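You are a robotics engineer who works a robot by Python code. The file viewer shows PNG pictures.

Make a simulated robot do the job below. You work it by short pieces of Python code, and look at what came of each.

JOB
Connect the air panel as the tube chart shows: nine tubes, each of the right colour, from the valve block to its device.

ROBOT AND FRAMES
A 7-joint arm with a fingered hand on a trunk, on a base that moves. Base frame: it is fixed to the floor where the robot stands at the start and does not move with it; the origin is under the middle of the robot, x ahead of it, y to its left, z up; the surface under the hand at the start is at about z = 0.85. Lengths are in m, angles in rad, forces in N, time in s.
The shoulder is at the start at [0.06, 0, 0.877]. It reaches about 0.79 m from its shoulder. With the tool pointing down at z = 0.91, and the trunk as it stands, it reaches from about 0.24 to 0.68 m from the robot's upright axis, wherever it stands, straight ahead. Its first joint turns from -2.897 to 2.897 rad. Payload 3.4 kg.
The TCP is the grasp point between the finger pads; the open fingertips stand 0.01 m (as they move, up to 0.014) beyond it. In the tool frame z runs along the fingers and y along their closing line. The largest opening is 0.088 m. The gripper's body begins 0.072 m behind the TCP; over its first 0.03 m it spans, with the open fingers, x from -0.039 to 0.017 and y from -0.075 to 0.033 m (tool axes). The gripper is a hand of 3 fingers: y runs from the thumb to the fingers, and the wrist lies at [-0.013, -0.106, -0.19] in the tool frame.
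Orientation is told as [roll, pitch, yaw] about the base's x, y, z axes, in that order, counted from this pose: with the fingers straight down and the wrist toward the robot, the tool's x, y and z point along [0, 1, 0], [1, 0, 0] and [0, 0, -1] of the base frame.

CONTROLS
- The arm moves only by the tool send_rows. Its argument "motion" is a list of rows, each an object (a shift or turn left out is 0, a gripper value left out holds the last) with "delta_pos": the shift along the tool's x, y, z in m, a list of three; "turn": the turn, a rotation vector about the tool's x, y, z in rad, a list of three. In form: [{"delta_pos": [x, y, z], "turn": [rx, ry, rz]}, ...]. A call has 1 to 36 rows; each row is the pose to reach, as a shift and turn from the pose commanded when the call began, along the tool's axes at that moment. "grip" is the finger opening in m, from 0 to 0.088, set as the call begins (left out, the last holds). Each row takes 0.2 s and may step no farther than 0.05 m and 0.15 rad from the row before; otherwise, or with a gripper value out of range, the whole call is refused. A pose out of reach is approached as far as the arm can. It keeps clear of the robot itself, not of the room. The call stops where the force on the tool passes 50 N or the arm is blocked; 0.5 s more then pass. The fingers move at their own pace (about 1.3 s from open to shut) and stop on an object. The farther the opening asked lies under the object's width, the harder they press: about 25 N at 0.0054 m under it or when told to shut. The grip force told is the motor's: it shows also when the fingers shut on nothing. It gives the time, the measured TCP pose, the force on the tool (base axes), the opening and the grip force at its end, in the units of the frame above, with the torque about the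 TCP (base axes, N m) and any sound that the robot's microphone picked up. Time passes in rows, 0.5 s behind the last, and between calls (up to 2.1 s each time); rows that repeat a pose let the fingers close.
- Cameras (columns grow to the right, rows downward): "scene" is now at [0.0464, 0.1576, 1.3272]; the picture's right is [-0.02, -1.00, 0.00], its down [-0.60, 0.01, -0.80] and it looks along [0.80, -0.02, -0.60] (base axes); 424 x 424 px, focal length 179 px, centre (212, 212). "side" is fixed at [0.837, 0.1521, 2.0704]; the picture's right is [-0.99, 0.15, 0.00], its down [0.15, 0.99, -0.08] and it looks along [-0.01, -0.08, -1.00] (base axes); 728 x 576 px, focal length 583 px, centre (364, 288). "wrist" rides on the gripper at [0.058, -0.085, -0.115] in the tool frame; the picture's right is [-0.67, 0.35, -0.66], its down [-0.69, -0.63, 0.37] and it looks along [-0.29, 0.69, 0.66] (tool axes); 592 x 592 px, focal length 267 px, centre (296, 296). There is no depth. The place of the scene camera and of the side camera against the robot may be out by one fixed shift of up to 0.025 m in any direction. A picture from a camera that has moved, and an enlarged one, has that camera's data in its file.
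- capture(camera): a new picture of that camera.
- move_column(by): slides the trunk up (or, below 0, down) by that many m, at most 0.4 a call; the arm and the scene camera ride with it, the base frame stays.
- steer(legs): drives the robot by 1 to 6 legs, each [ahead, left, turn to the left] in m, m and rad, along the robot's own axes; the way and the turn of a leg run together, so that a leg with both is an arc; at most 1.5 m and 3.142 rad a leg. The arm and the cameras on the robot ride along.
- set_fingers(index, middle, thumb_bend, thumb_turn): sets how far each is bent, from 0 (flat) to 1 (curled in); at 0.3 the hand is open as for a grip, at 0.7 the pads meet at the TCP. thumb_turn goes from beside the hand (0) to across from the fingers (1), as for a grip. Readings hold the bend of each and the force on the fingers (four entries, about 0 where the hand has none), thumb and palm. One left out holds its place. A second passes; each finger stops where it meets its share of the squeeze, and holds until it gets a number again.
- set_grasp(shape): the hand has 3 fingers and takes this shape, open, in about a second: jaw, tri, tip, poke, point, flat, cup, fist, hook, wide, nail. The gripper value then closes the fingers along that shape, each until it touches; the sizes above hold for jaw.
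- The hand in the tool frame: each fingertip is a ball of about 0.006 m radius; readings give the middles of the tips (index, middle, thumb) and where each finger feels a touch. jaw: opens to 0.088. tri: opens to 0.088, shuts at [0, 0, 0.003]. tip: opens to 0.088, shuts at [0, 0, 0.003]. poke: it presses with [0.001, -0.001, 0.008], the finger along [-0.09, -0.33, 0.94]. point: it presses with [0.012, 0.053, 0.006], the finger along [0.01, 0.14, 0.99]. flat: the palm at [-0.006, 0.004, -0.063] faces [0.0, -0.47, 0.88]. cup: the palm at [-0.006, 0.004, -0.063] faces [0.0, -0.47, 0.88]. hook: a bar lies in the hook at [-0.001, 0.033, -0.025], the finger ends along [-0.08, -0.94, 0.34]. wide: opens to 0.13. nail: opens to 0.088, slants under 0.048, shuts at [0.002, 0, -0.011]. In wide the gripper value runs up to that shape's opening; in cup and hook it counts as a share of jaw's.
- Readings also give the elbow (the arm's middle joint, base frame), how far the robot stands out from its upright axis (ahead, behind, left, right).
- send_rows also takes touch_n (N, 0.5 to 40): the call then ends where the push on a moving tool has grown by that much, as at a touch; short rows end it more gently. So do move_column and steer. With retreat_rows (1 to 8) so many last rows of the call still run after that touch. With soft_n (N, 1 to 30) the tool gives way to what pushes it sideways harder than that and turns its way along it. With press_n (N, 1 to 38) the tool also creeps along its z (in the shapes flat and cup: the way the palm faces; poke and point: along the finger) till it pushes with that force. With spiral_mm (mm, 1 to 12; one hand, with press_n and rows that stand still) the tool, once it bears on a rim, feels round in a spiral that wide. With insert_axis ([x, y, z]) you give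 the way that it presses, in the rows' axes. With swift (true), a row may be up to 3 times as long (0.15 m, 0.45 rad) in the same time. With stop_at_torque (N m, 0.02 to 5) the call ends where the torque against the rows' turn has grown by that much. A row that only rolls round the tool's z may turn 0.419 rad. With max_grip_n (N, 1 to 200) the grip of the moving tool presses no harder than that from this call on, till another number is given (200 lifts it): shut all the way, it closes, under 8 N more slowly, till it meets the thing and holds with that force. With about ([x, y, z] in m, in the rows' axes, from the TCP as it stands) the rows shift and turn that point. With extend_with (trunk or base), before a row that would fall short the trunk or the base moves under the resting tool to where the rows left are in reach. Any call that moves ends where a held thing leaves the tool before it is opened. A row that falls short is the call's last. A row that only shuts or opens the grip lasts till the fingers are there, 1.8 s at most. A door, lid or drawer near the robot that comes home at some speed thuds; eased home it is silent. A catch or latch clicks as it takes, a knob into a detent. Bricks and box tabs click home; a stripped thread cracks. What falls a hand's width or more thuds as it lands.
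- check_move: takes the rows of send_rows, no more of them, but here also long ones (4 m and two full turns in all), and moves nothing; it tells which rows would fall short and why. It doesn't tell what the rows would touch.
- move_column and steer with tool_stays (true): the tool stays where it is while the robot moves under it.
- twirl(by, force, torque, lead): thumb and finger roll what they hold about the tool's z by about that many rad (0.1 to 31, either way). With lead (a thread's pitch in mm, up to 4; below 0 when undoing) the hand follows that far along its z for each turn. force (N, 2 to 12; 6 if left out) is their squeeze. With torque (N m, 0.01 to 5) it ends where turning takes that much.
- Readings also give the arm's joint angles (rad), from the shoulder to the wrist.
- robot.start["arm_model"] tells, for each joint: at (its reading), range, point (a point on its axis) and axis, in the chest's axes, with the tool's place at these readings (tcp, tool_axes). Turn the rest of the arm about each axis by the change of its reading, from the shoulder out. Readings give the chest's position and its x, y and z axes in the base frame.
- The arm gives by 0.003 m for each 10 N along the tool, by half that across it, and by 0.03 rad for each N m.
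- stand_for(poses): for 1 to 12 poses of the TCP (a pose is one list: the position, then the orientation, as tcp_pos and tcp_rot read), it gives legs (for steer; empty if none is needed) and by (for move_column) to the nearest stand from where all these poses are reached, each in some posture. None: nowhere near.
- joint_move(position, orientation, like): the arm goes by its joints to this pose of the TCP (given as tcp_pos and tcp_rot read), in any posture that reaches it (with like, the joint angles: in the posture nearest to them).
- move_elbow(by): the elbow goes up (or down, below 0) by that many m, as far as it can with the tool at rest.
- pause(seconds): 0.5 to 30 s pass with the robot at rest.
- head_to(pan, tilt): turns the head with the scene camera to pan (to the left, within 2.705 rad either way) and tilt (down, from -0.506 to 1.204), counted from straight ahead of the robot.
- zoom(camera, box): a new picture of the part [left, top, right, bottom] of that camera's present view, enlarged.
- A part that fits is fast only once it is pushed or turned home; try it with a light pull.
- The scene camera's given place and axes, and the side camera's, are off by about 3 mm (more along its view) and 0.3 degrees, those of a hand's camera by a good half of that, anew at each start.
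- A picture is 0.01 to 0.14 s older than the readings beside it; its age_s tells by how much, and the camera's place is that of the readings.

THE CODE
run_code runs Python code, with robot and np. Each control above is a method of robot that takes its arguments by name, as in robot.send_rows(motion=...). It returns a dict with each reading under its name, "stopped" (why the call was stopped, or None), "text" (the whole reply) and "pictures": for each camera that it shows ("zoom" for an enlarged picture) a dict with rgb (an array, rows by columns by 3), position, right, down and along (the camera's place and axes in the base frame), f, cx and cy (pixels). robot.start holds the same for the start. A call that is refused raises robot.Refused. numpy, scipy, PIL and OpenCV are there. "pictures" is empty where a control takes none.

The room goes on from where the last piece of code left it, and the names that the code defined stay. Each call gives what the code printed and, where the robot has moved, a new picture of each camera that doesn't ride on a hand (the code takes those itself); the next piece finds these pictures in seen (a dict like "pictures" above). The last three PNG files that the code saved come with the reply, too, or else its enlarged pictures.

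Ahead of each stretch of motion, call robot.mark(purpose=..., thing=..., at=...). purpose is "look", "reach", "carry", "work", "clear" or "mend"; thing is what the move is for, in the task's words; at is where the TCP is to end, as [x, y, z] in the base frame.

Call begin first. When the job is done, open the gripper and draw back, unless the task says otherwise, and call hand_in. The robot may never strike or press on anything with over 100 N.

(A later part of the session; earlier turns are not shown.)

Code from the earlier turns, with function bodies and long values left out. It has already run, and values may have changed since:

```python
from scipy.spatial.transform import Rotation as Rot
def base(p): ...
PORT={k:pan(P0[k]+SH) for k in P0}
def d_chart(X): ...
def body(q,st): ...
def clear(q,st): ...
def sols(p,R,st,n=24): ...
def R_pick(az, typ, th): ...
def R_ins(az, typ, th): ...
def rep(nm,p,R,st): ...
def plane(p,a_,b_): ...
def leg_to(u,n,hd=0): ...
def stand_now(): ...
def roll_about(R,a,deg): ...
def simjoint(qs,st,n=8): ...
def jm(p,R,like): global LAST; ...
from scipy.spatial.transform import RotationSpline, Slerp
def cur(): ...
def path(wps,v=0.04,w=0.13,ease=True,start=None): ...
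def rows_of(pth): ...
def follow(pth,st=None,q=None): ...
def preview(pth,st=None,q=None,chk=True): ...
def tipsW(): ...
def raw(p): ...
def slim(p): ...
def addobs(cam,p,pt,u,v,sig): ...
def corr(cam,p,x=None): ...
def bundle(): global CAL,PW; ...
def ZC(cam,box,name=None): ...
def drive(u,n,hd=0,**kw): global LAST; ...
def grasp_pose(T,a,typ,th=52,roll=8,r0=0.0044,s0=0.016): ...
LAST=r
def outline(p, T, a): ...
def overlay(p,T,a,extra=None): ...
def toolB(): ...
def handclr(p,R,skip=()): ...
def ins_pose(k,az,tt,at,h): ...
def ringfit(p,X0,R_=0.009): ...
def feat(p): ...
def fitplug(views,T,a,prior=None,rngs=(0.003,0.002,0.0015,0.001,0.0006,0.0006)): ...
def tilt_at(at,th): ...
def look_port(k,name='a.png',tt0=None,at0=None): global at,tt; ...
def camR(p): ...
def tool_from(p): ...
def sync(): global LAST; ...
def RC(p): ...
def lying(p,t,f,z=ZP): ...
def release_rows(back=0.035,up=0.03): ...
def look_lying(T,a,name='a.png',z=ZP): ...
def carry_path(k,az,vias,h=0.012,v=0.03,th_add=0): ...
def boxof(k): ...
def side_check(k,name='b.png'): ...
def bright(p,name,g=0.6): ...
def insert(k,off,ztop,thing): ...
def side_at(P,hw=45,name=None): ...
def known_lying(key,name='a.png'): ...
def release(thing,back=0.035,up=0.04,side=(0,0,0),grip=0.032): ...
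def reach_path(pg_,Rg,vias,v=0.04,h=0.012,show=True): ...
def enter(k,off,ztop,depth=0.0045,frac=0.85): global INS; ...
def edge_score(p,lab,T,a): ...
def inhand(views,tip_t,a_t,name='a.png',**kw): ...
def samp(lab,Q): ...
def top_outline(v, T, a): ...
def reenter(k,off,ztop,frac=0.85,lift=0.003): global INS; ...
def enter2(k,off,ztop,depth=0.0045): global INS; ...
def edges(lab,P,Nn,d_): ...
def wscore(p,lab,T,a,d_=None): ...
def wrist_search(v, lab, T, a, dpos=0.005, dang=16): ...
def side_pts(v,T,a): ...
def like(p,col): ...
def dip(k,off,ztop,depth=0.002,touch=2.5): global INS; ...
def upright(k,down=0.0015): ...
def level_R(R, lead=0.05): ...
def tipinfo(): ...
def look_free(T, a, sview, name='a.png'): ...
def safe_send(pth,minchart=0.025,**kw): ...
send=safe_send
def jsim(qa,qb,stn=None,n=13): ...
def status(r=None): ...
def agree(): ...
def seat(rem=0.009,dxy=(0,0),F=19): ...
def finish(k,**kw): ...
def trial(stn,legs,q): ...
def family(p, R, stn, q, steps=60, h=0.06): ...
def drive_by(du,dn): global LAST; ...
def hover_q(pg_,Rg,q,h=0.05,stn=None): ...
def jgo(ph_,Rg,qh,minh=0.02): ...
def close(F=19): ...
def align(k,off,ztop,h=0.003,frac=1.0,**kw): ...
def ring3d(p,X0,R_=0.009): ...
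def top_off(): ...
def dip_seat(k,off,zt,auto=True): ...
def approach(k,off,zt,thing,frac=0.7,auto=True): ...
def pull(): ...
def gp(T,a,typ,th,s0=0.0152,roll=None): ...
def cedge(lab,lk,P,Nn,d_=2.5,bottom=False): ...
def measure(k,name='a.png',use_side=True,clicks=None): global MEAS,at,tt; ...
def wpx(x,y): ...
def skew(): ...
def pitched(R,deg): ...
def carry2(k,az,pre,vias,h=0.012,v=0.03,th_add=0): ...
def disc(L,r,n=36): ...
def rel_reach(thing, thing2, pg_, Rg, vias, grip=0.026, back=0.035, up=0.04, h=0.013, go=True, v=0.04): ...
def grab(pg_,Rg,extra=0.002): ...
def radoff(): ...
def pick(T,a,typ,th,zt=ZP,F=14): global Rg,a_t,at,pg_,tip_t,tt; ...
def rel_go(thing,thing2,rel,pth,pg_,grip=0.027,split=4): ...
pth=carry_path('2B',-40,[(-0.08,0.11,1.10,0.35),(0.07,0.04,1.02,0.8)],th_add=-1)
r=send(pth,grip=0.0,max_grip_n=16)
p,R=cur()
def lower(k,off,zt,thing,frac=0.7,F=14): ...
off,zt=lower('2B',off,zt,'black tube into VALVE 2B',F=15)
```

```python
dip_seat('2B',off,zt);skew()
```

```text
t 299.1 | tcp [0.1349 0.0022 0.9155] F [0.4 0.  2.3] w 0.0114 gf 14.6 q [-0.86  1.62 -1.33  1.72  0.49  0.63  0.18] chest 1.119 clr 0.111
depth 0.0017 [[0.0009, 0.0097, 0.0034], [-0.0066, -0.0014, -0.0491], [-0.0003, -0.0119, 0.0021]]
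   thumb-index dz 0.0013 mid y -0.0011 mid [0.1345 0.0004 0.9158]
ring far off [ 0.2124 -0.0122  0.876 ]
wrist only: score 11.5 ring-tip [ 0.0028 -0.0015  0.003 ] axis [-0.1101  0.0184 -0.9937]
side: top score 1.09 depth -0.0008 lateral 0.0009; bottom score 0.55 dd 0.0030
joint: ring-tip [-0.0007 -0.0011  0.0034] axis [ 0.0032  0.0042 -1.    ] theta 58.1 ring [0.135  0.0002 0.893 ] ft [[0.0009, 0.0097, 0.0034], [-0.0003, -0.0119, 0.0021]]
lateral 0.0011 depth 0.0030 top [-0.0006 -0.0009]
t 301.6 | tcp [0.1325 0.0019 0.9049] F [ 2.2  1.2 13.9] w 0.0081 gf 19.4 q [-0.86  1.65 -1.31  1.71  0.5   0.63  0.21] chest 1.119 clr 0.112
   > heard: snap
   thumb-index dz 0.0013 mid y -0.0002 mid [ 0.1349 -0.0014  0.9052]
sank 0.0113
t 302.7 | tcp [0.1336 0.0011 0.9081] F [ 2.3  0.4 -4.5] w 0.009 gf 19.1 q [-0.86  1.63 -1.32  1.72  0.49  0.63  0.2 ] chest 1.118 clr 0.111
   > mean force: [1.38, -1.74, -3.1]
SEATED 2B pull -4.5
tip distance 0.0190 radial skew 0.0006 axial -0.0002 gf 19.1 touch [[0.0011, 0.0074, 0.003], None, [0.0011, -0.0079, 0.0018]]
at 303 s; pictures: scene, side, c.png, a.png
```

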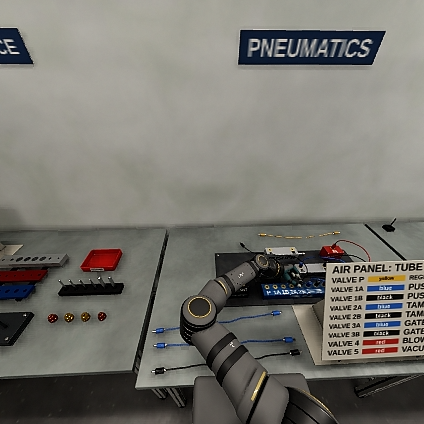

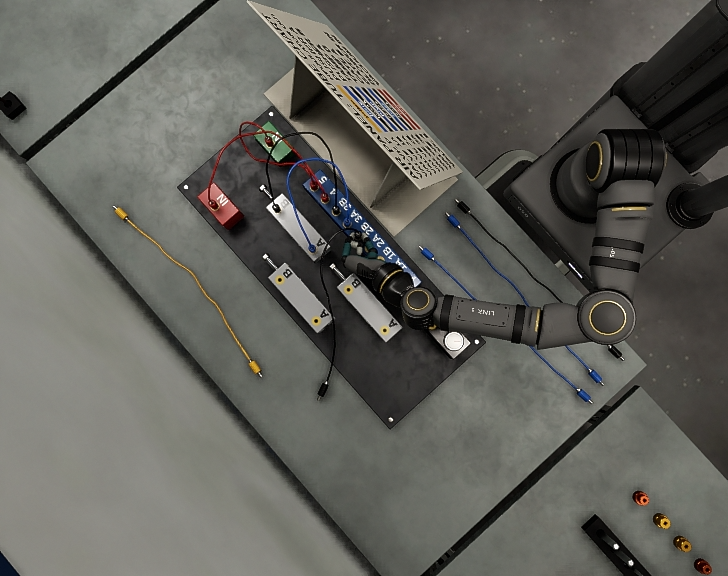

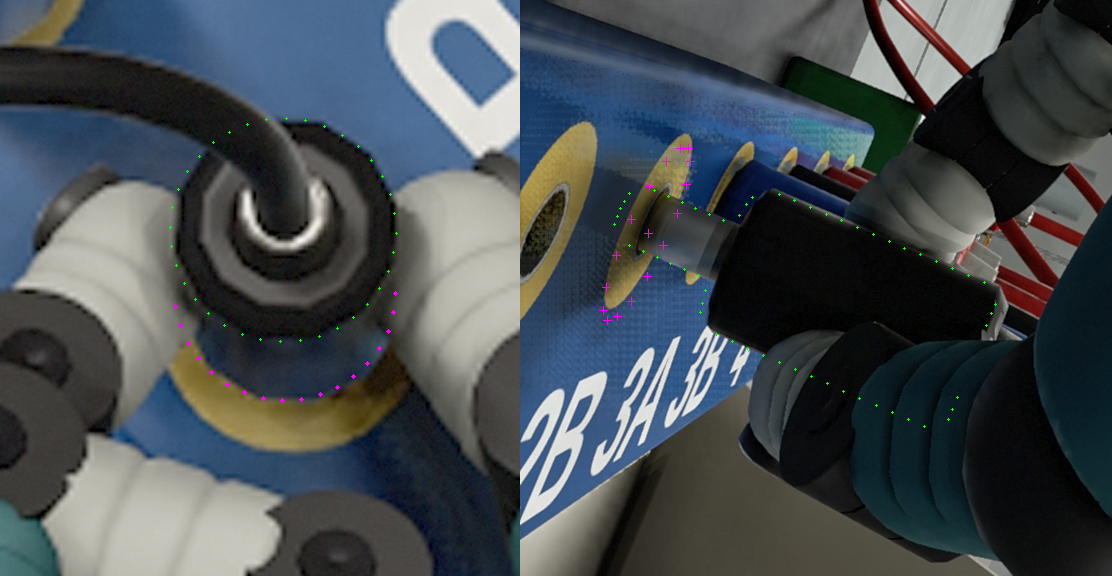

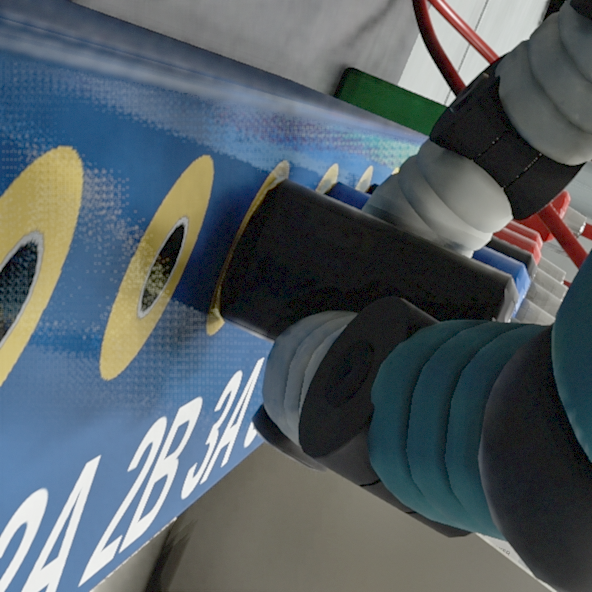

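```python
tv=ZC('side',[290,360,360,416],'a.png');s_=ZC('scene',[225,230,285,290],'b.png')
```

```text
at 303 s; pictures: a.png, b.png
```

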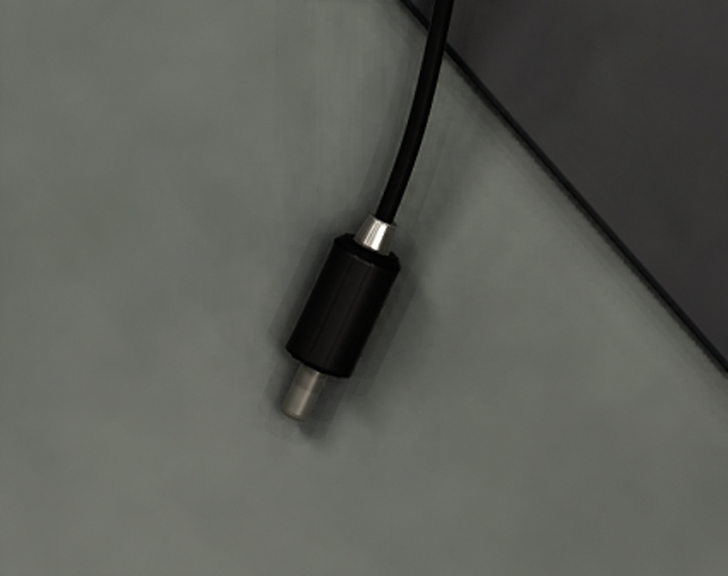

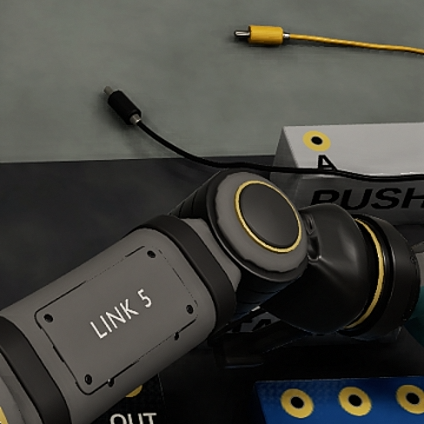

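```python
T,a=lying(tv,(292,418),(383,220));th=45;ROLL=-1.0
pg_,Rg,tip_t,a_t=gp(T,a,'B',th);print(pg_,handclr(pg_,Rg))
rel,pth,f=rel_reach('','',pg_,Rg,[(0.04,0.07,1.01,0.35),(-0.025,0.18,0.99,0.85)],back=0.035,up=0.04)
for (P,Q),x in list(zip(rel+pth,f))[::2]: print(P.round(3),x[0].round(2),'%.3f'%x[2],handclr(P,Q))
release('black tube at VALVE 2B',grip=0.026)
pth=reach_path(pg_,Rg,[(0.04,0.07,1.01,0.35),(-0.025,0.18,0.99,0.85)],h=0.013)
print(robot.check_move(motion=rows_of(pth+[(pg_-[0,0,0.003],Rg)]))['text'])
```

```text
clicks [-0.0612  0.2865  0.8575] len 0.0433 az 113.6 | fit [-0.0613  0.2865  0.8575] az 113.6
[-0.0506  0.262   0.8602] (0.0182, 'plate', 1)
19 rows ok True chart 0.110 hand (0.0296, 'plate', 1) at grasp (0.0182, 'plate', 1) q [-0.59  1.45 -0.99  1.28  2.22  0.19 -0.02] maxdq 0.47 elbow [-0.21 -0.16  1.13]
[0.134 0.001 0.906] [-0.85  1.63 -1.32  1.72  0.49  0.63  0.2 ] 0.110 (0.0043, 'plug2B', 7)
[0.134 0.001 0.906] [-0.85  1.63 -1.32  1.72  0.49  0.63  0.2 ] 0.110 (0.0043, 'plug2B', 7)
[0.115 0.018 0.96 ] [-0.88  1.54 -1.41  1.7   0.44  0.73  0.14] 0.142 (0.0435, 'plug2B', 3)
[0.083 0.039 0.991] [-0.91  1.39 -1.46  1.68  0.51  0.79  0.17] 0.152 (0.0877, 'plug2B', 3)
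[0.053 0.058 1.008] [-0.94  1.28 -1.49  1.69  0.6   0.8   0.24] 0.152 (0.1087, 'tamp', 0)
[0.03  0.081 1.01 ] [-0.95  1.2  -1.49  1.7   0.72  0.76  0.33] 0.156 (0.1097, 'pusher', 3)
[0.011 0.108 1.007] [-0.95  1.13 -1.44  1.72  0.86  0.67  0.4 ] 0.160 (0.1001, 'pusher', 3)
[-0.007  0.139  1.001] [-0.91  1.07 -1.36  1.73  1.03  0.54  0.44] 0.159 (0.0934, 'pusher', 3)
[-0.023  0.175  0.991] [-0.83  1.   -1.2   1.71  1.24  0.36  0.41] 0.161 (0.0884, 'pusher', 3)
[-0.04   0.232  0.948] [-0.59  1.05 -0.88  1.52  1.57  0.14  0.21] 0.179 (0.0669, 'pusher', 6)
[-0.05   0.26   0.887] [-0.59  1.36 -0.97  1.33  2.13  0.19 -0.02] 0.206 (0.0405, 'plate', 0)
t 304.7 | tcp [0.1115 0.0213 0.9657] F [-0.5  0.7  0. ] w 0.0282 gf 0.0 q [-0.89  1.54 -1.42  1.68  0.44  0.74  0.13] chest 1.117 clr 0.150
18 rows ok True chart 0.151 hand (0.0296, 'plate', 1) at grasp (0.0182, 'plate', 1) q [-0.59  1.45 -0.99  1.29  2.22  0.19 -0.03] maxdq 0.45 elbow [-0.22 -0.16  1.13]
every row is in reach
fingertips at the last pose, as now bent (base frame): [[0.964, 0.238, 0.853], [0.927, 0.22, 0.879], [0.932, 0.258, 0.854]]
at 305 s; pictures: scene, side
```

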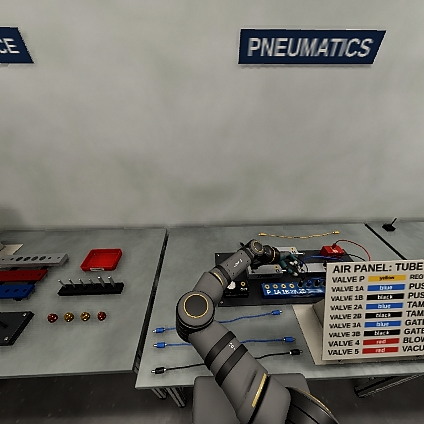

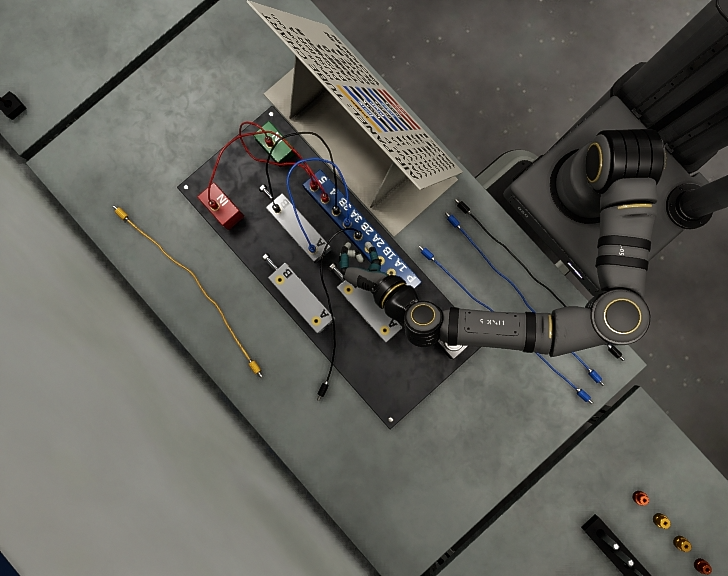

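```python
def reach2(pg_,Rg,vias,v=0.04,h=0.013,last=(0.045,0.94)):
    p,R=cur();sl=Slerp([0,1],Rot.from_matrix([R,Rg]))
    wps=[(np.array(x[:3]),sl(x[3]).as_matrix()) for x in vias]+[(pg_+[0,0,last[0]]-0.012*Rg[:,2],sl(last[1]).as_matrix()),(pg_+[0,0,h],Rg)]
    pth=path(wps,v=v);f=follow(pth+[(pg_,Rg)]);qs=np.array([x[0] for x in f])
    print(len(pth),'rows ok',all(x[1] for x in f),'chart %.3f'%min(x[2] for x in f),'hand',min(handclr(*x) for x in pth),'at grasp',handclr(pg_,Rg),'q',f[-1][0].round(2),'maxdq %.2f'%np.abs(np.diff(qs,axis=0)).max(),'min|J6| %.2f'%np.abs(qs[:,5]).min(),'elbow',body(f[-1][0],stand_now())[2][3].round(2))
    return pth
for th in (45,48):
  pg_,Rg,tip_t,a_t=gp(T,a,'B',th)
  for vias,last in (([(0.04,0.08,1.005,0.25),(-0.025,0.19,0.97,0.62)],(0.04,0.88)),([(0.04,0.08,1.005,0.3),(-0.025,0.19,0.97,0.7)],(0.04,0.92))):
    pth=reach2(pg_,Rg,vias,last=last)
```

```text
16 rows ok True chart 0.159 hand (0.0296, 'plate', 1) at grasp (0.0182, 'plate', 1) q [-0.6   1.47 -1.03  1.29  2.19  0.21  0.04] maxdq 0.52 min|J6| 0.15 elbow [-0.22 -0.16  1.12]
16 rows ok True chart 0.157 hand (0.0296, 'plate', 1) at grasp (0.0182, 'plate', 1) q [-0.6   1.47 -1.02  1.29  2.19  0.21  0.04] maxdq 0.51 min|J6| 0.15 elbow [-0.22 -0.16  1.12]
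16 rows ok True chart 0.159 hand (0.031, 'plate', 1) at grasp (0.0196, 'plate', 1) q [-0.53  1.37 -0.88  1.26  1.88  0.12  0.16] maxdq 0.34 min|J6| 0.11 elbow [-0.2  -0.15  1.15]
16 rows ok True chart 0.157 hand (0.031, 'plate', 1) at grasp (0.0196, 'plate', 1) q [-0.53  1.37 -0.88  1.26  1.87  0.13  0.17] maxdq 0.32 min|J6| 0.11 elbow [-0.2  -0.15  1.15]
at 305 s; pictures: none, as the robot has not moved
```

```python
th=47;pg_,Rg,tip_t,a_t=gp(T,a,'B',th)
pth=reach2(pg_,Rg,[(0.04,0.08,1.005,0.3),(-0.025,0.19,0.97,0.7)],v=0.033,last=(0.04,0.93))
robot.mark(purpose='reach',thing='free end of the black tube, for TAMP B',at=list(base(pg_)))
send(pth,grip=0.028)
Tw,aw=look_lying(T,a)
```

```text
16 rows ok True chart 0.157 hand (0.0305, 'plate', 1) at grasp (0.0192, 'plate', 1) q [-0.56  1.41 -0.94  1.27  2.    0.16  0.11] maxdq 0.33 min|J6| 0.10 elbow [-0.21 -0.16  1.14]
t 308.5 | tcp [-0.051   0.2628  0.8707] F [0.1 0.4 0.1] w 0.0295 gf 0.0 q [-0.54  1.35 -0.89  1.27  1.87  0.14  0.16] chest 1.116 clr 0.205
wrist fit [-0.0611  0.2869  0.8575] d [ 0.0002  0.0004 -0.    ] az 116.5 [-0.4456  0.8952 -0.0017]
at 308 s; pictures: scene, side, a.png
```

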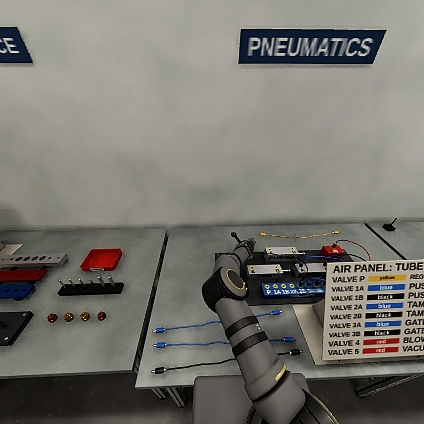

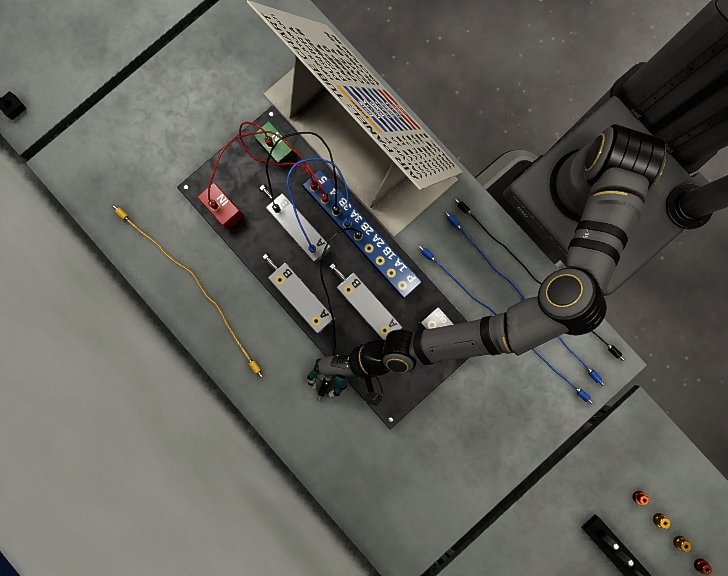

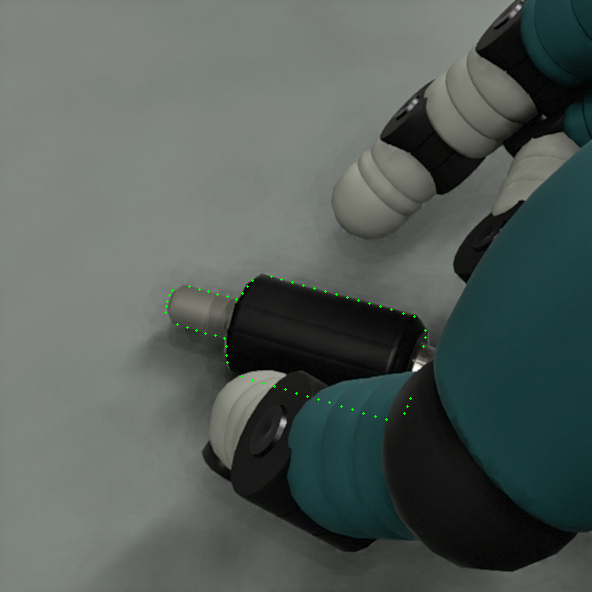

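```python
ok=pick((T+Tw)/2,a,'B',th,F=16);print(ok)
for az in (-30,-42):
    pth=carry_path('TB',az,[(-0.05,0.257,0.90,0.05),(-0.03,0.205,0.975,0.32),(0.02,0.135,1.0,0.72)],th_add=3)
f=follow(pth)
for (P,Q),x in list(zip(pth,f))[::2]: print(P.round(3),x[0].round(2),'%.3f'%x[2],handclr(P,Q))
```

```text
t 310.1 | tcp [-0.0506  0.2625  0.8608] F [0.3 0.8 2.1] w 0.0294 gf 0.0 q [-0.56  1.42 -0.94  1.26  2.    0.16  0.12] chest 1.116 clr 0.211
tips z [np.float64(0.8567), np.float64(0.8576)]
t 311.8 | tcp [-0.0509  0.2625  0.8605] F [0.1 0.2 2.2] w 0.0101 gf 16.0 q [-0.56  1.41 -0.93  1.25  1.98  0.14  0.13] chest 1.116 clr 0.211
   > mean force: [0.34, -0.27, 3.18]
[[0.0004, 0.0076, 0.003], [-0.0069, -0.0026, -0.0428], [0.0009, -0.0141, 0.0019]]
score 9.5 tip_t [ 0.0182 -0.0025  0.0162] a_t [ 0.6767 -0.0021  0.7362] theta 42.6 tip(panel) [-0.0645  0.2839  0.8589] axis [-0.3965  0.9152 -0.0722]
tip distance 0.0217 radial skew 0.0011 axial -0.0005 gf 16.0 touch [[0.0002, 0.0063, 0.0044], None, [-0.0003, -0.0092, 0.003]]
radial offset -0.0037 tips z [0.8561 0.8576]
True
TB -30 16 rows ok True chart 0.183 hand (0.0351, 'pusher', 3) seat (0.0163, 'pusher', 4) q [-0.83  1.5  -1.31  1.54  0.58  0.61  0.11] maxdq 0.41
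TB -42 16 rows ok True chart 0.198 hand (0.0358, 'pusher', 4) seat (0.0172, 'pusher', 4) q [-0.73  1.56 -1.35  1.33  0.53  0.88  0.31] maxdq 0.41
[-0.052  0.262  0.873] [-0.52  1.31 -0.84  1.28  1.8   0.1   0.18] 0.205 (0.0301, 'plate', 1)
[-0.046  0.246  0.927] [-0.66  1.29 -1.12  1.33  1.23  0.37  0.7 ] 0.206 (0.0693, 'pusher', 6)
[-0.033  0.212  0.97 ] [-0.73  1.24 -1.27  1.38  1.04  0.6   0.67] 0.202 (0.0827, 'pusher', 3)
[-0.017  0.183  0.987] [-0.75  1.24 -1.36  1.36  0.88  0.77  0.6 ] 0.205 (0.0849, 'pusher', 3)
[0.003 0.156 0.997] [-0.75  1.26 -1.4   1.33  0.75  0.89  0.49] 0.208 (0.0885, 'pusher', 3)
[0.026 0.129 0.999] [-0.75  1.3  -1.43  1.32  0.63  0.95  0.38] 0.208 (0.0868, 'pusher', 3)
[0.059 0.097 0.982] [-0.76  1.37 -1.42  1.39  0.54  0.92  0.25] 0.198 (0.0733, 'pusher', 3)
[0.068 0.089 0.946] [-0.75  1.48 -1.39  1.36  0.5   0.91  0.26] 0.213 (0.044, 'pusher', 3)
at 312 s; pictures: scene, side, a.png
```

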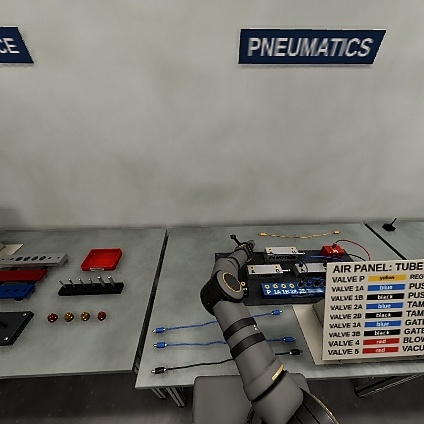

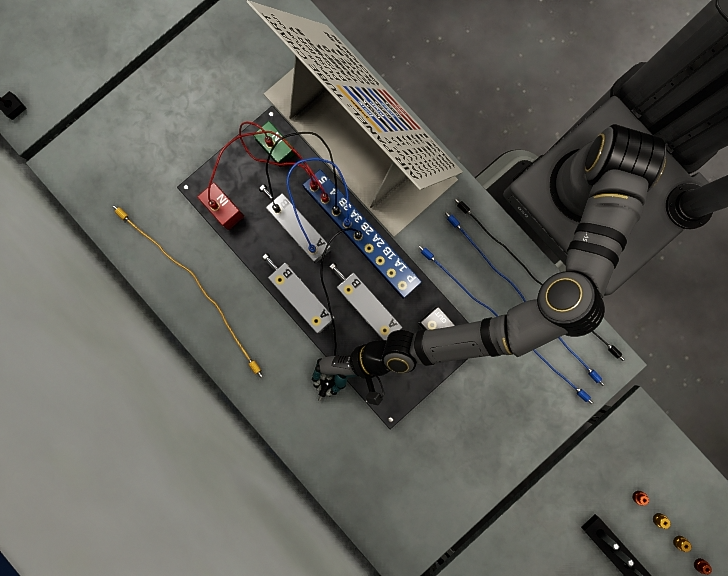

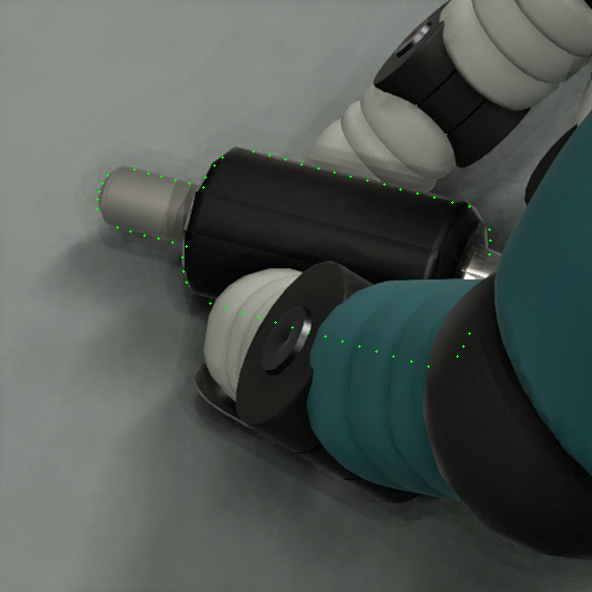

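```python
tt,at=np.array([0.0182,-0.003,0.0183]),tilt_at(np.array([0.73,-0.03,0.68]),46)
pth=carry_path('TB',-38,[(-0.05,0.257,0.895,0.1),(-0.03,0.205,0.975,0.36),(0.02,0.135,1.0,0.74)],th_add=3,v=0.026)
robot.mark(purpose='carry',thing='black tube to TAMP B',at=list(base(pth[-1][0])))
r=send(pth,grip=0.0,max_grip_n=12);skew()
if not r['stopped']: off,zt=measure('TB')
```

```text
TB -38 17 rows ok True chart 0.203 hand (0.0356, 'pusher', 4) seat (0.0155, 'pusher', 4) q [-0.78  1.6  -1.37  1.37  0.52  0.83  0.29] maxdq 0.31
Traceback (most recent call last):
  File "code164", line 4, in <module>
    r=send(pth,grip=0.0,max_grip_n=12);skew()
  File "code81", line 8, in safe_send
    raise RuntimeError('path not safe: chart %.3f ok %s'%(c,all(x[1] for x in f)))
RuntimeError: path not safe: chart 0.203 ok True
at 312 s; pictures: none, as the robot has not moved
```

```python
print(LAST['joint angles'])
for v1 in ((-0.05,0.259,0.885,0.05),(-0.048,0.255,0.89,0.07),(-0.045,0.25,0.9,0.07)):
    pth=carry_path('TB',-38,[v1,(-0.028,0.205,0.975,0.34),(0.02,0.135,1.0,0.74)],th_add=3,v=0.026)
    f=follow(pth);print(np.array([x[0] for x in f[:5]]).round(2))
```

```text
[-0.555, 1.407, -0.927, 1.255, 1.977, 0.143, 0.131]
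TB -38 17 rows ok True chart 0.203 hand (0.0356, 'pusher', 4) seat (0.0155, 'pusher', 4) q [-0.78  1.6  -1.37  1.37  0.52  0.83  0.29] maxdq 0.44
[[-0.5   1.3  -0.81  1.28  1.74  0.07  0.2 ]
 [-0.6   1.33 -1.01  1.29  1.34  0.24  0.64]
 [-0.65  1.33 -1.12  1.31  1.23  0.37  0.71]
 [-0.69  1.3  -1.2   1.33  1.15  0.47  0.71]
 [-0.72  1.28 -1.26  1.35  1.07  0.56  0.69]]
TB -38 17 rows ok True chart 0.202 hand (0.0356, 'pusher', 4) seat (0.0155, 'pusher', 4) q [-0.78  1.6  -1.37  1.37  0.52  0.83  0.29] maxdq 0.41
[[-0.5   1.29 -0.81  1.28  1.72  0.07  0.2 ]
 [-0.6   1.32 -1.    1.31  1.35  0.23  0.62]
 [-0.66  1.32 -1.12  1.33  1.24  0.36  0.69]
 [-0.69  1.3  -1.2   1.34  1.15  0.47  0.7 ]
 [-0.72  1.28 -1.26  1.36  1.06  0.56  0.68]]
TB -38 17 rows ok True chart 0.203 hand (0.0356, 'pusher', 4) seat (0.0155, 'pusher', 4) q [-0.78  1.6  -1.37  1.37  0.52  0.83  0.29] maxdq 0.40
[[-0.54  1.33 -0.87  1.29  1.84  0.11  0.16]
 [-0.57  1.27 -0.92  1.34  1.44  0.17  0.49]
 [-0.65  1.29 -1.08  1.36  1.29  0.32  0.63]
 [-0.69  1.28 -1.18  1.37  1.17  0.44  0.67]
 [-0.73  1.27 -1.26  1.37  1.08  0.56  0.67]]
at 312 s; pictures: none, as the robot has not moved
```

```python
def densify(pth,lim=0.24):
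    for it in range(3):
        f=follow(pth);qs=[np.array(LAST['joint angles'])]+[x[0] for x in f];ps=[cur()]+pth;out=[];ch=False
        for i in range(len(pth)):
            if np.abs(qs[i+1]-qs[i]).max()>lim:
                out.append(((ps[i][0]+ps[i+1][0])/2,Slerp([0,1],Rot.from_matrix([ps[i][1],ps[i+1][1]]))(0.5).as_matrix()));ch=True
            out.append(pth[i])
        pth=out
        if not ch: break
    return pth
pth=densify(carry_path('TB',-38,[(-0.045,0.25,0.9,0.07),(-0.028,0.205,0.975,0.34),(0.02,0.135,1.0,0.74)],th_add=3,v=0.028));print(len(pth))
robot.mark(purpose='carry',thing='black tube to TAMP B',at=list(base(pth[-1][0])))
r=send(pth,grip=0.0,max_grip_n=12);skew()
if not r['stopped']: off,zt=measure('TB')
```

```text
TB -38 17 rows ok True chart 0.203 hand (0.0356, 'pusher', 4) seat (0.0155, 'pusher', 4) q [-0.78  1.6  -1.37  1.37  0.52  0.83  0.29] maxdq 0.40
19
t 316.1 | tcp [0.0665 0.0911 0.9387] F [0.7 0.5 0. ] w 0.0109 gf 5.3 q [-0.79  1.54 -1.38  1.39  0.48  0.84  0.26] chest 1.118 clr 0.217
tip distance 0.0232 radial skew 0.0003 axial -0.0017 gf 5.3 touch [[0.0002, 0.0056, 0.0027], None, [0.0, -0.0077, 0.0024]]
wrist only: score 11.4 ring-tip [-0.0028  0.0016 -0.0147] axis [ 0.0733 -0.1103 -0.9912]
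side: top score 0.98 depth 0.0006 lateral 0.0005; bottom score 0.64 dd 0.0006
joint: ring-tip [-0.0042  0.0017 -0.0145] axis [ 0.0937 -0.111  -0.9894] theta 41.0 ring [0.0656 0.0907 0.8977] ft [[0.0008, 0.01, 0.0036], [-0.0002, -0.0131, 0.0022]]
at 316 s; pictures: scene, side, a.png
```

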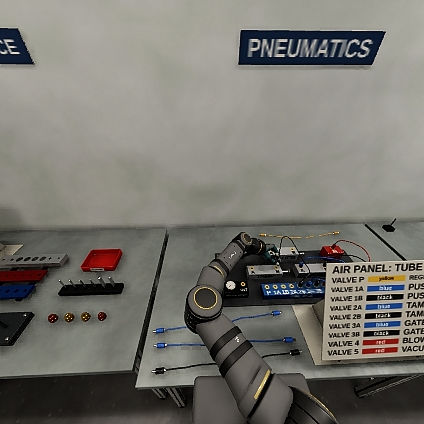

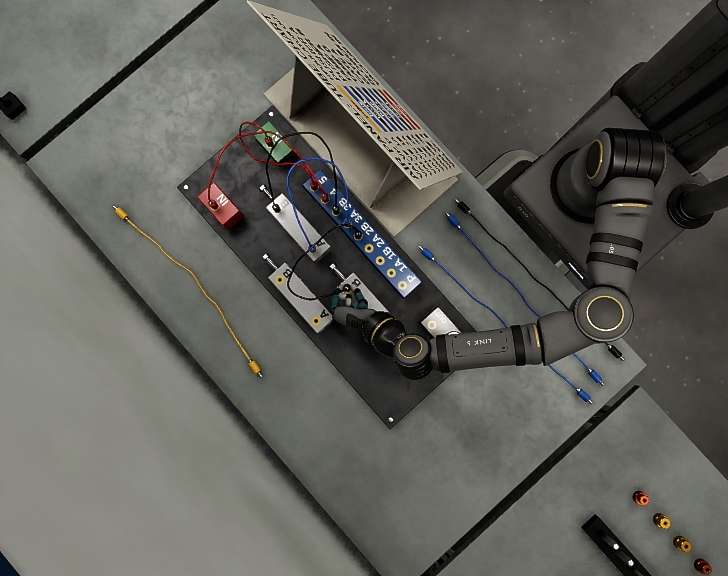

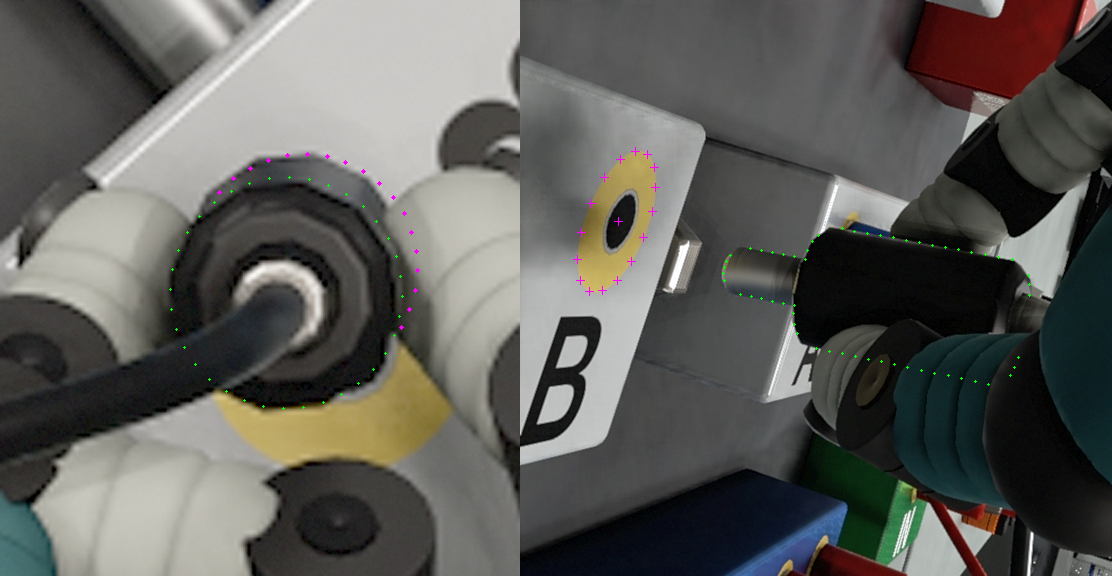

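```python
off,zt=lower('TB',off,zt,'black tube into TAMP B',frac=0.9,F=15)
```

```text
seat clearance (0.0184, 'pusher', 4)
t 317.6 | tcp [0.0645 0.0913 0.9284] F [ 0.9 -0.4  0.2] w 0.0099 gf 6.6 q [-0.81  1.48 -1.35  1.48  0.54  0.74  0.27] chest 1.118 clr 0.210
wrist only: score 11.2 ring-tip [ 0.0004 -0.0008 -0.0048] axis [-0.0041 -0.0185 -0.9998]
side: top score 1.09 depth -0.0002 lateral 0.0000; bottom score 0.41 dd -0.0024
joint: ring-tip [ 0.0039 -0.0009 -0.0054] axis [-0.0929 -0.0151 -0.9956] theta 45.7 ring [0.0659 0.0895 0.8984] ft [[0.0015, 0.01, 0.003], [-0.0002, -0.0131, 0.0022]]
agree 0.0035
tip distance 0.0232 radial skew -0.0006 axial -0.0018 gf 6.6 touch [[0.001, 0.0062, 0.0025], None, [0.0002, -0.0083, 0.0033]]
at 318 s; pictures: scene, side, b.png
```

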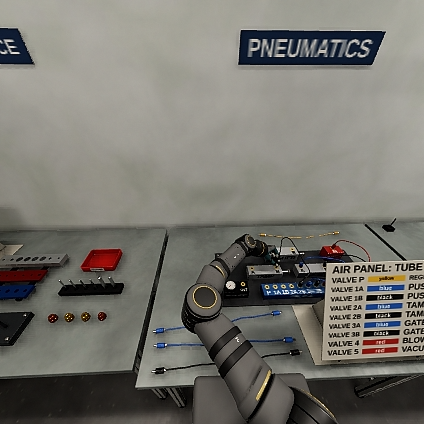

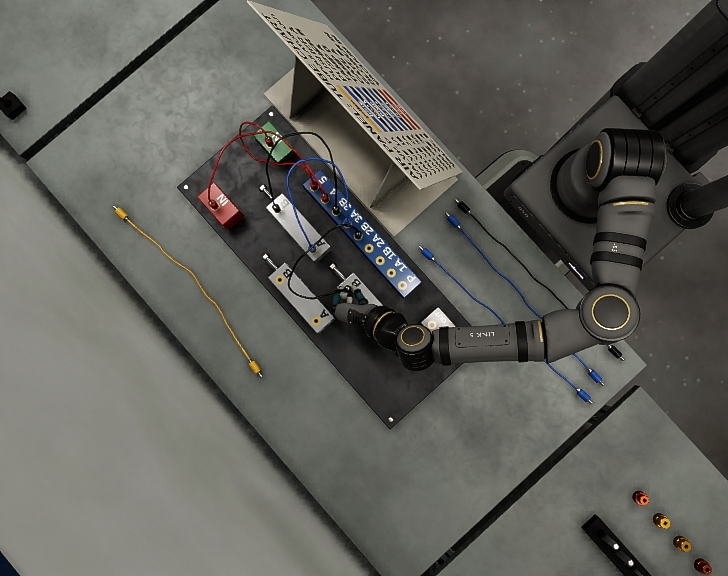

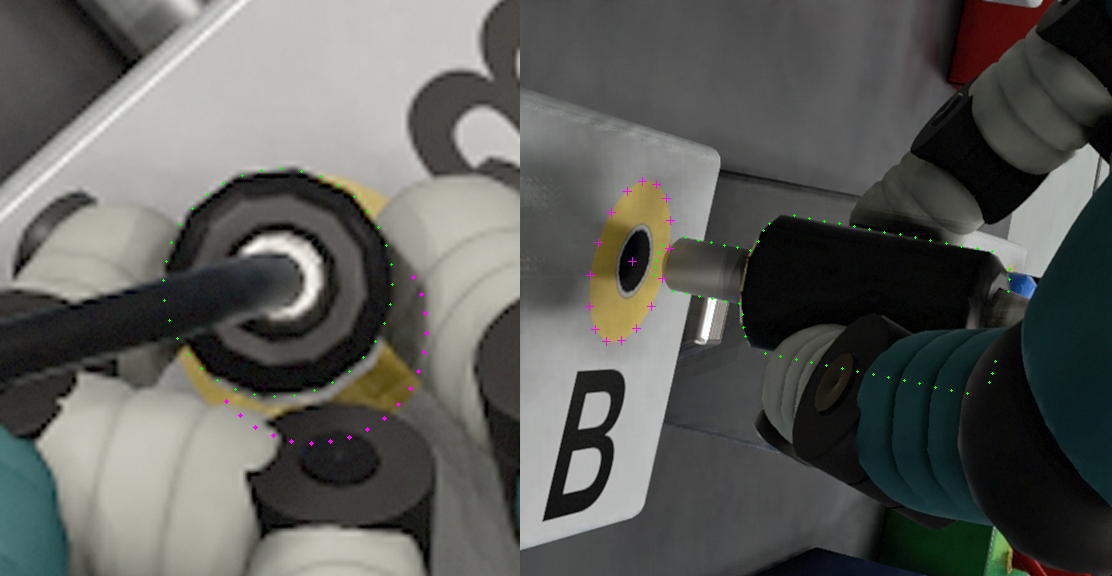

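```python
tt,at=MEAS['tt0'],MEAS['at0']
off,zt=measure('TB','b.png',clicks=((279,283),'pinch'))
if np.linalg.norm(off[:2])<0.002: dip_seat('TB',off+[-0.0003,0,0],zt);skew()
```

```text
wrist only: score 11.2 ring-tip [ 0.0002 -0.0006 -0.0046] axis [ 0.0137 -0.0317 -0.9994]
side: top score 1.09 depth 0.0002 lateral 0.0004; bottom score -0.00 dd -0.0000
joint: ring-tip [ 0.     -0.0006 -0.0046] axis [ 0.0133 -0.0317 -0.9994] theta 40.3 ring [0.0659 0.0895 0.8984] ft [[0.0015, 0.01, 0.003], [-0.0002, -0.0131, 0.0022]]
t 320.1 | tcp [0.0639 0.0898 0.9201] F [0.2 0.8 1.4] w 0.0098 gf 14.7 q [-0.81  1.5  -1.34  1.48  0.55  0.73  0.28] chest 1.118 clr 0.209
depth 0.0040 [[0.0005, 0.0105, 0.0045], [-0.0062, -0.0021, -0.0489], [0.0002, -0.013, 0.0023]]
   thumb-index dz 0.0005 mid y -0.0012 mid [0.0655 0.0872 0.9173]
wrist only: score 11.6 ring-tip [ 0.0007 -0.0003  0.0022] axis [-0.0043 -0.0217 -0.9998]
side: top score 1.03 depth 0.0000 lateral 0.0000; bottom score 0.49 dd -0.0018
joint: ring-tip [ 0.0032 -0.0003  0.0018] axis [-0.0707 -0.0193 -0.9973] theta 44.5 ring [0.0652 0.0888 0.8973] ft [[0.0005, 0.0105, 0.0045], [0.0002, -0.013, 0.0023]]
lateral 0.0002 depth 0.0022 top [ 0.0006 -0.0011]
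t 322.6 | tcp [0.0636 0.089  0.9088] F [ 0.9  1.2 15.7] w 0.009 gf 19.5 q [-0.81  1.53 -1.33  1.48  0.58  0.72  0.29] chest 1.119 clr 0.207
   > heard: snap
   thumb-index dz 0.0019 mid y 0.0000 mid [0.0656 0.088  0.9086]
sank 0.0099
t 323.7 | tcp [0.0654 0.0887 0.9132] F [ 1.6 -0.2 -4.4] w 0.009 gf 19.0 q [-0.81  1.52 -1.34  1.48  0.58  0.72  0.28] chest 1.119 clr 0.208
   > mean force: [-0.04, -1.69, -3.39]
SEATED TB pull -4.4
tip distance 0.0205 radial skew 0.0017 axial -0.0011 gf 19.0 touch [[0.0027, 0.0068, 0.003], None, [0.0018, -0.0075, 0.0023]]
at 324 s; pictures: scene, side, b.png, c.png, a.png
```

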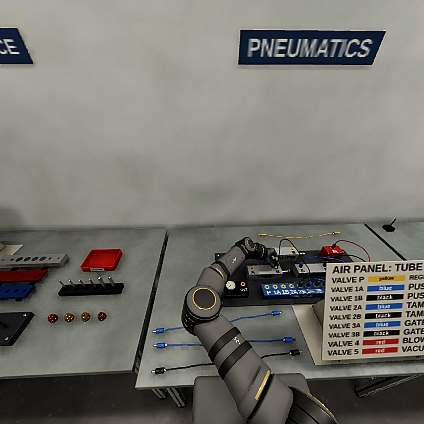

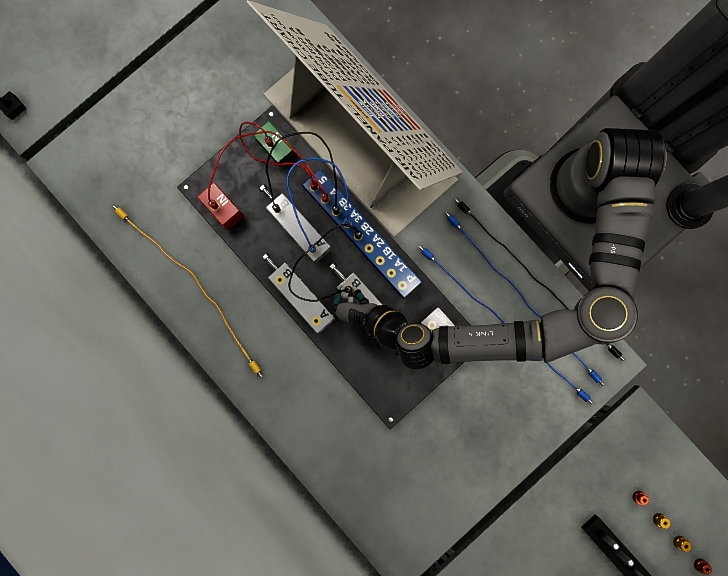

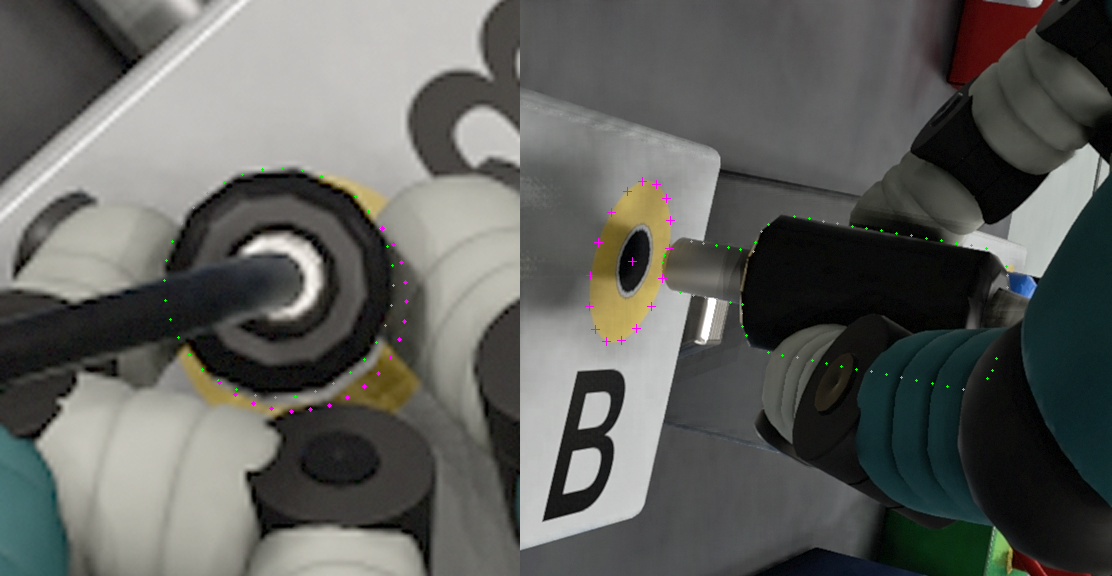

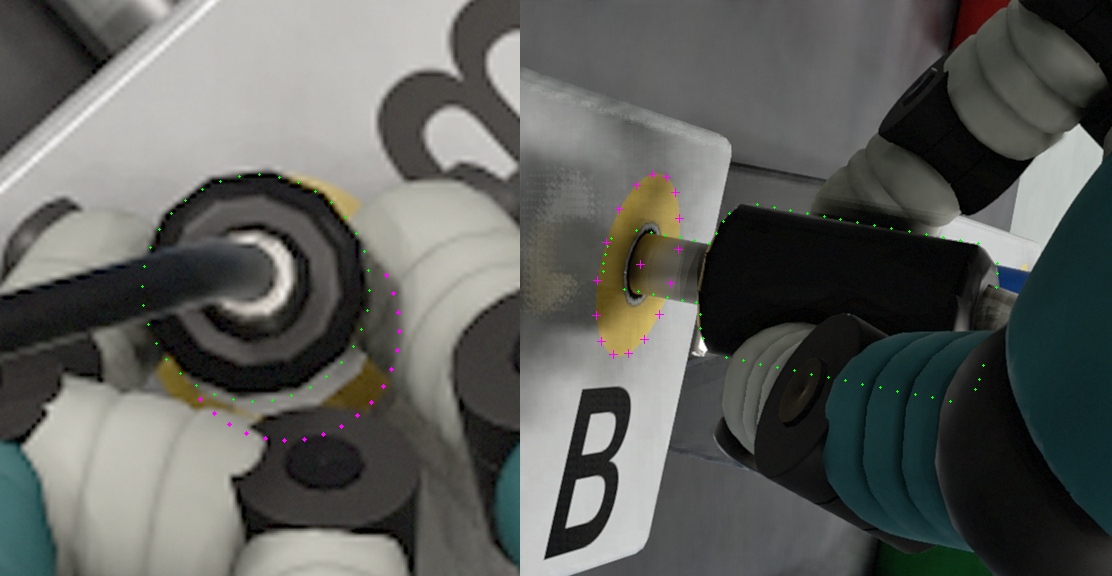

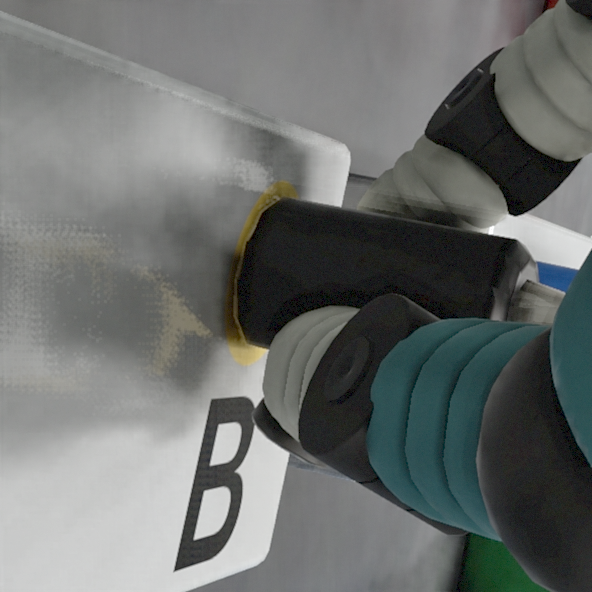

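```python
vz=ZC('side',[265,205,385,325],'a.png');s_=ZC('scene',[255,220,325,290],'b.png');w=ZC('wrist',[0,0,592,592],'c.png')
```

```text
at 324 s; pictures: a.png, b.png, c.png
```

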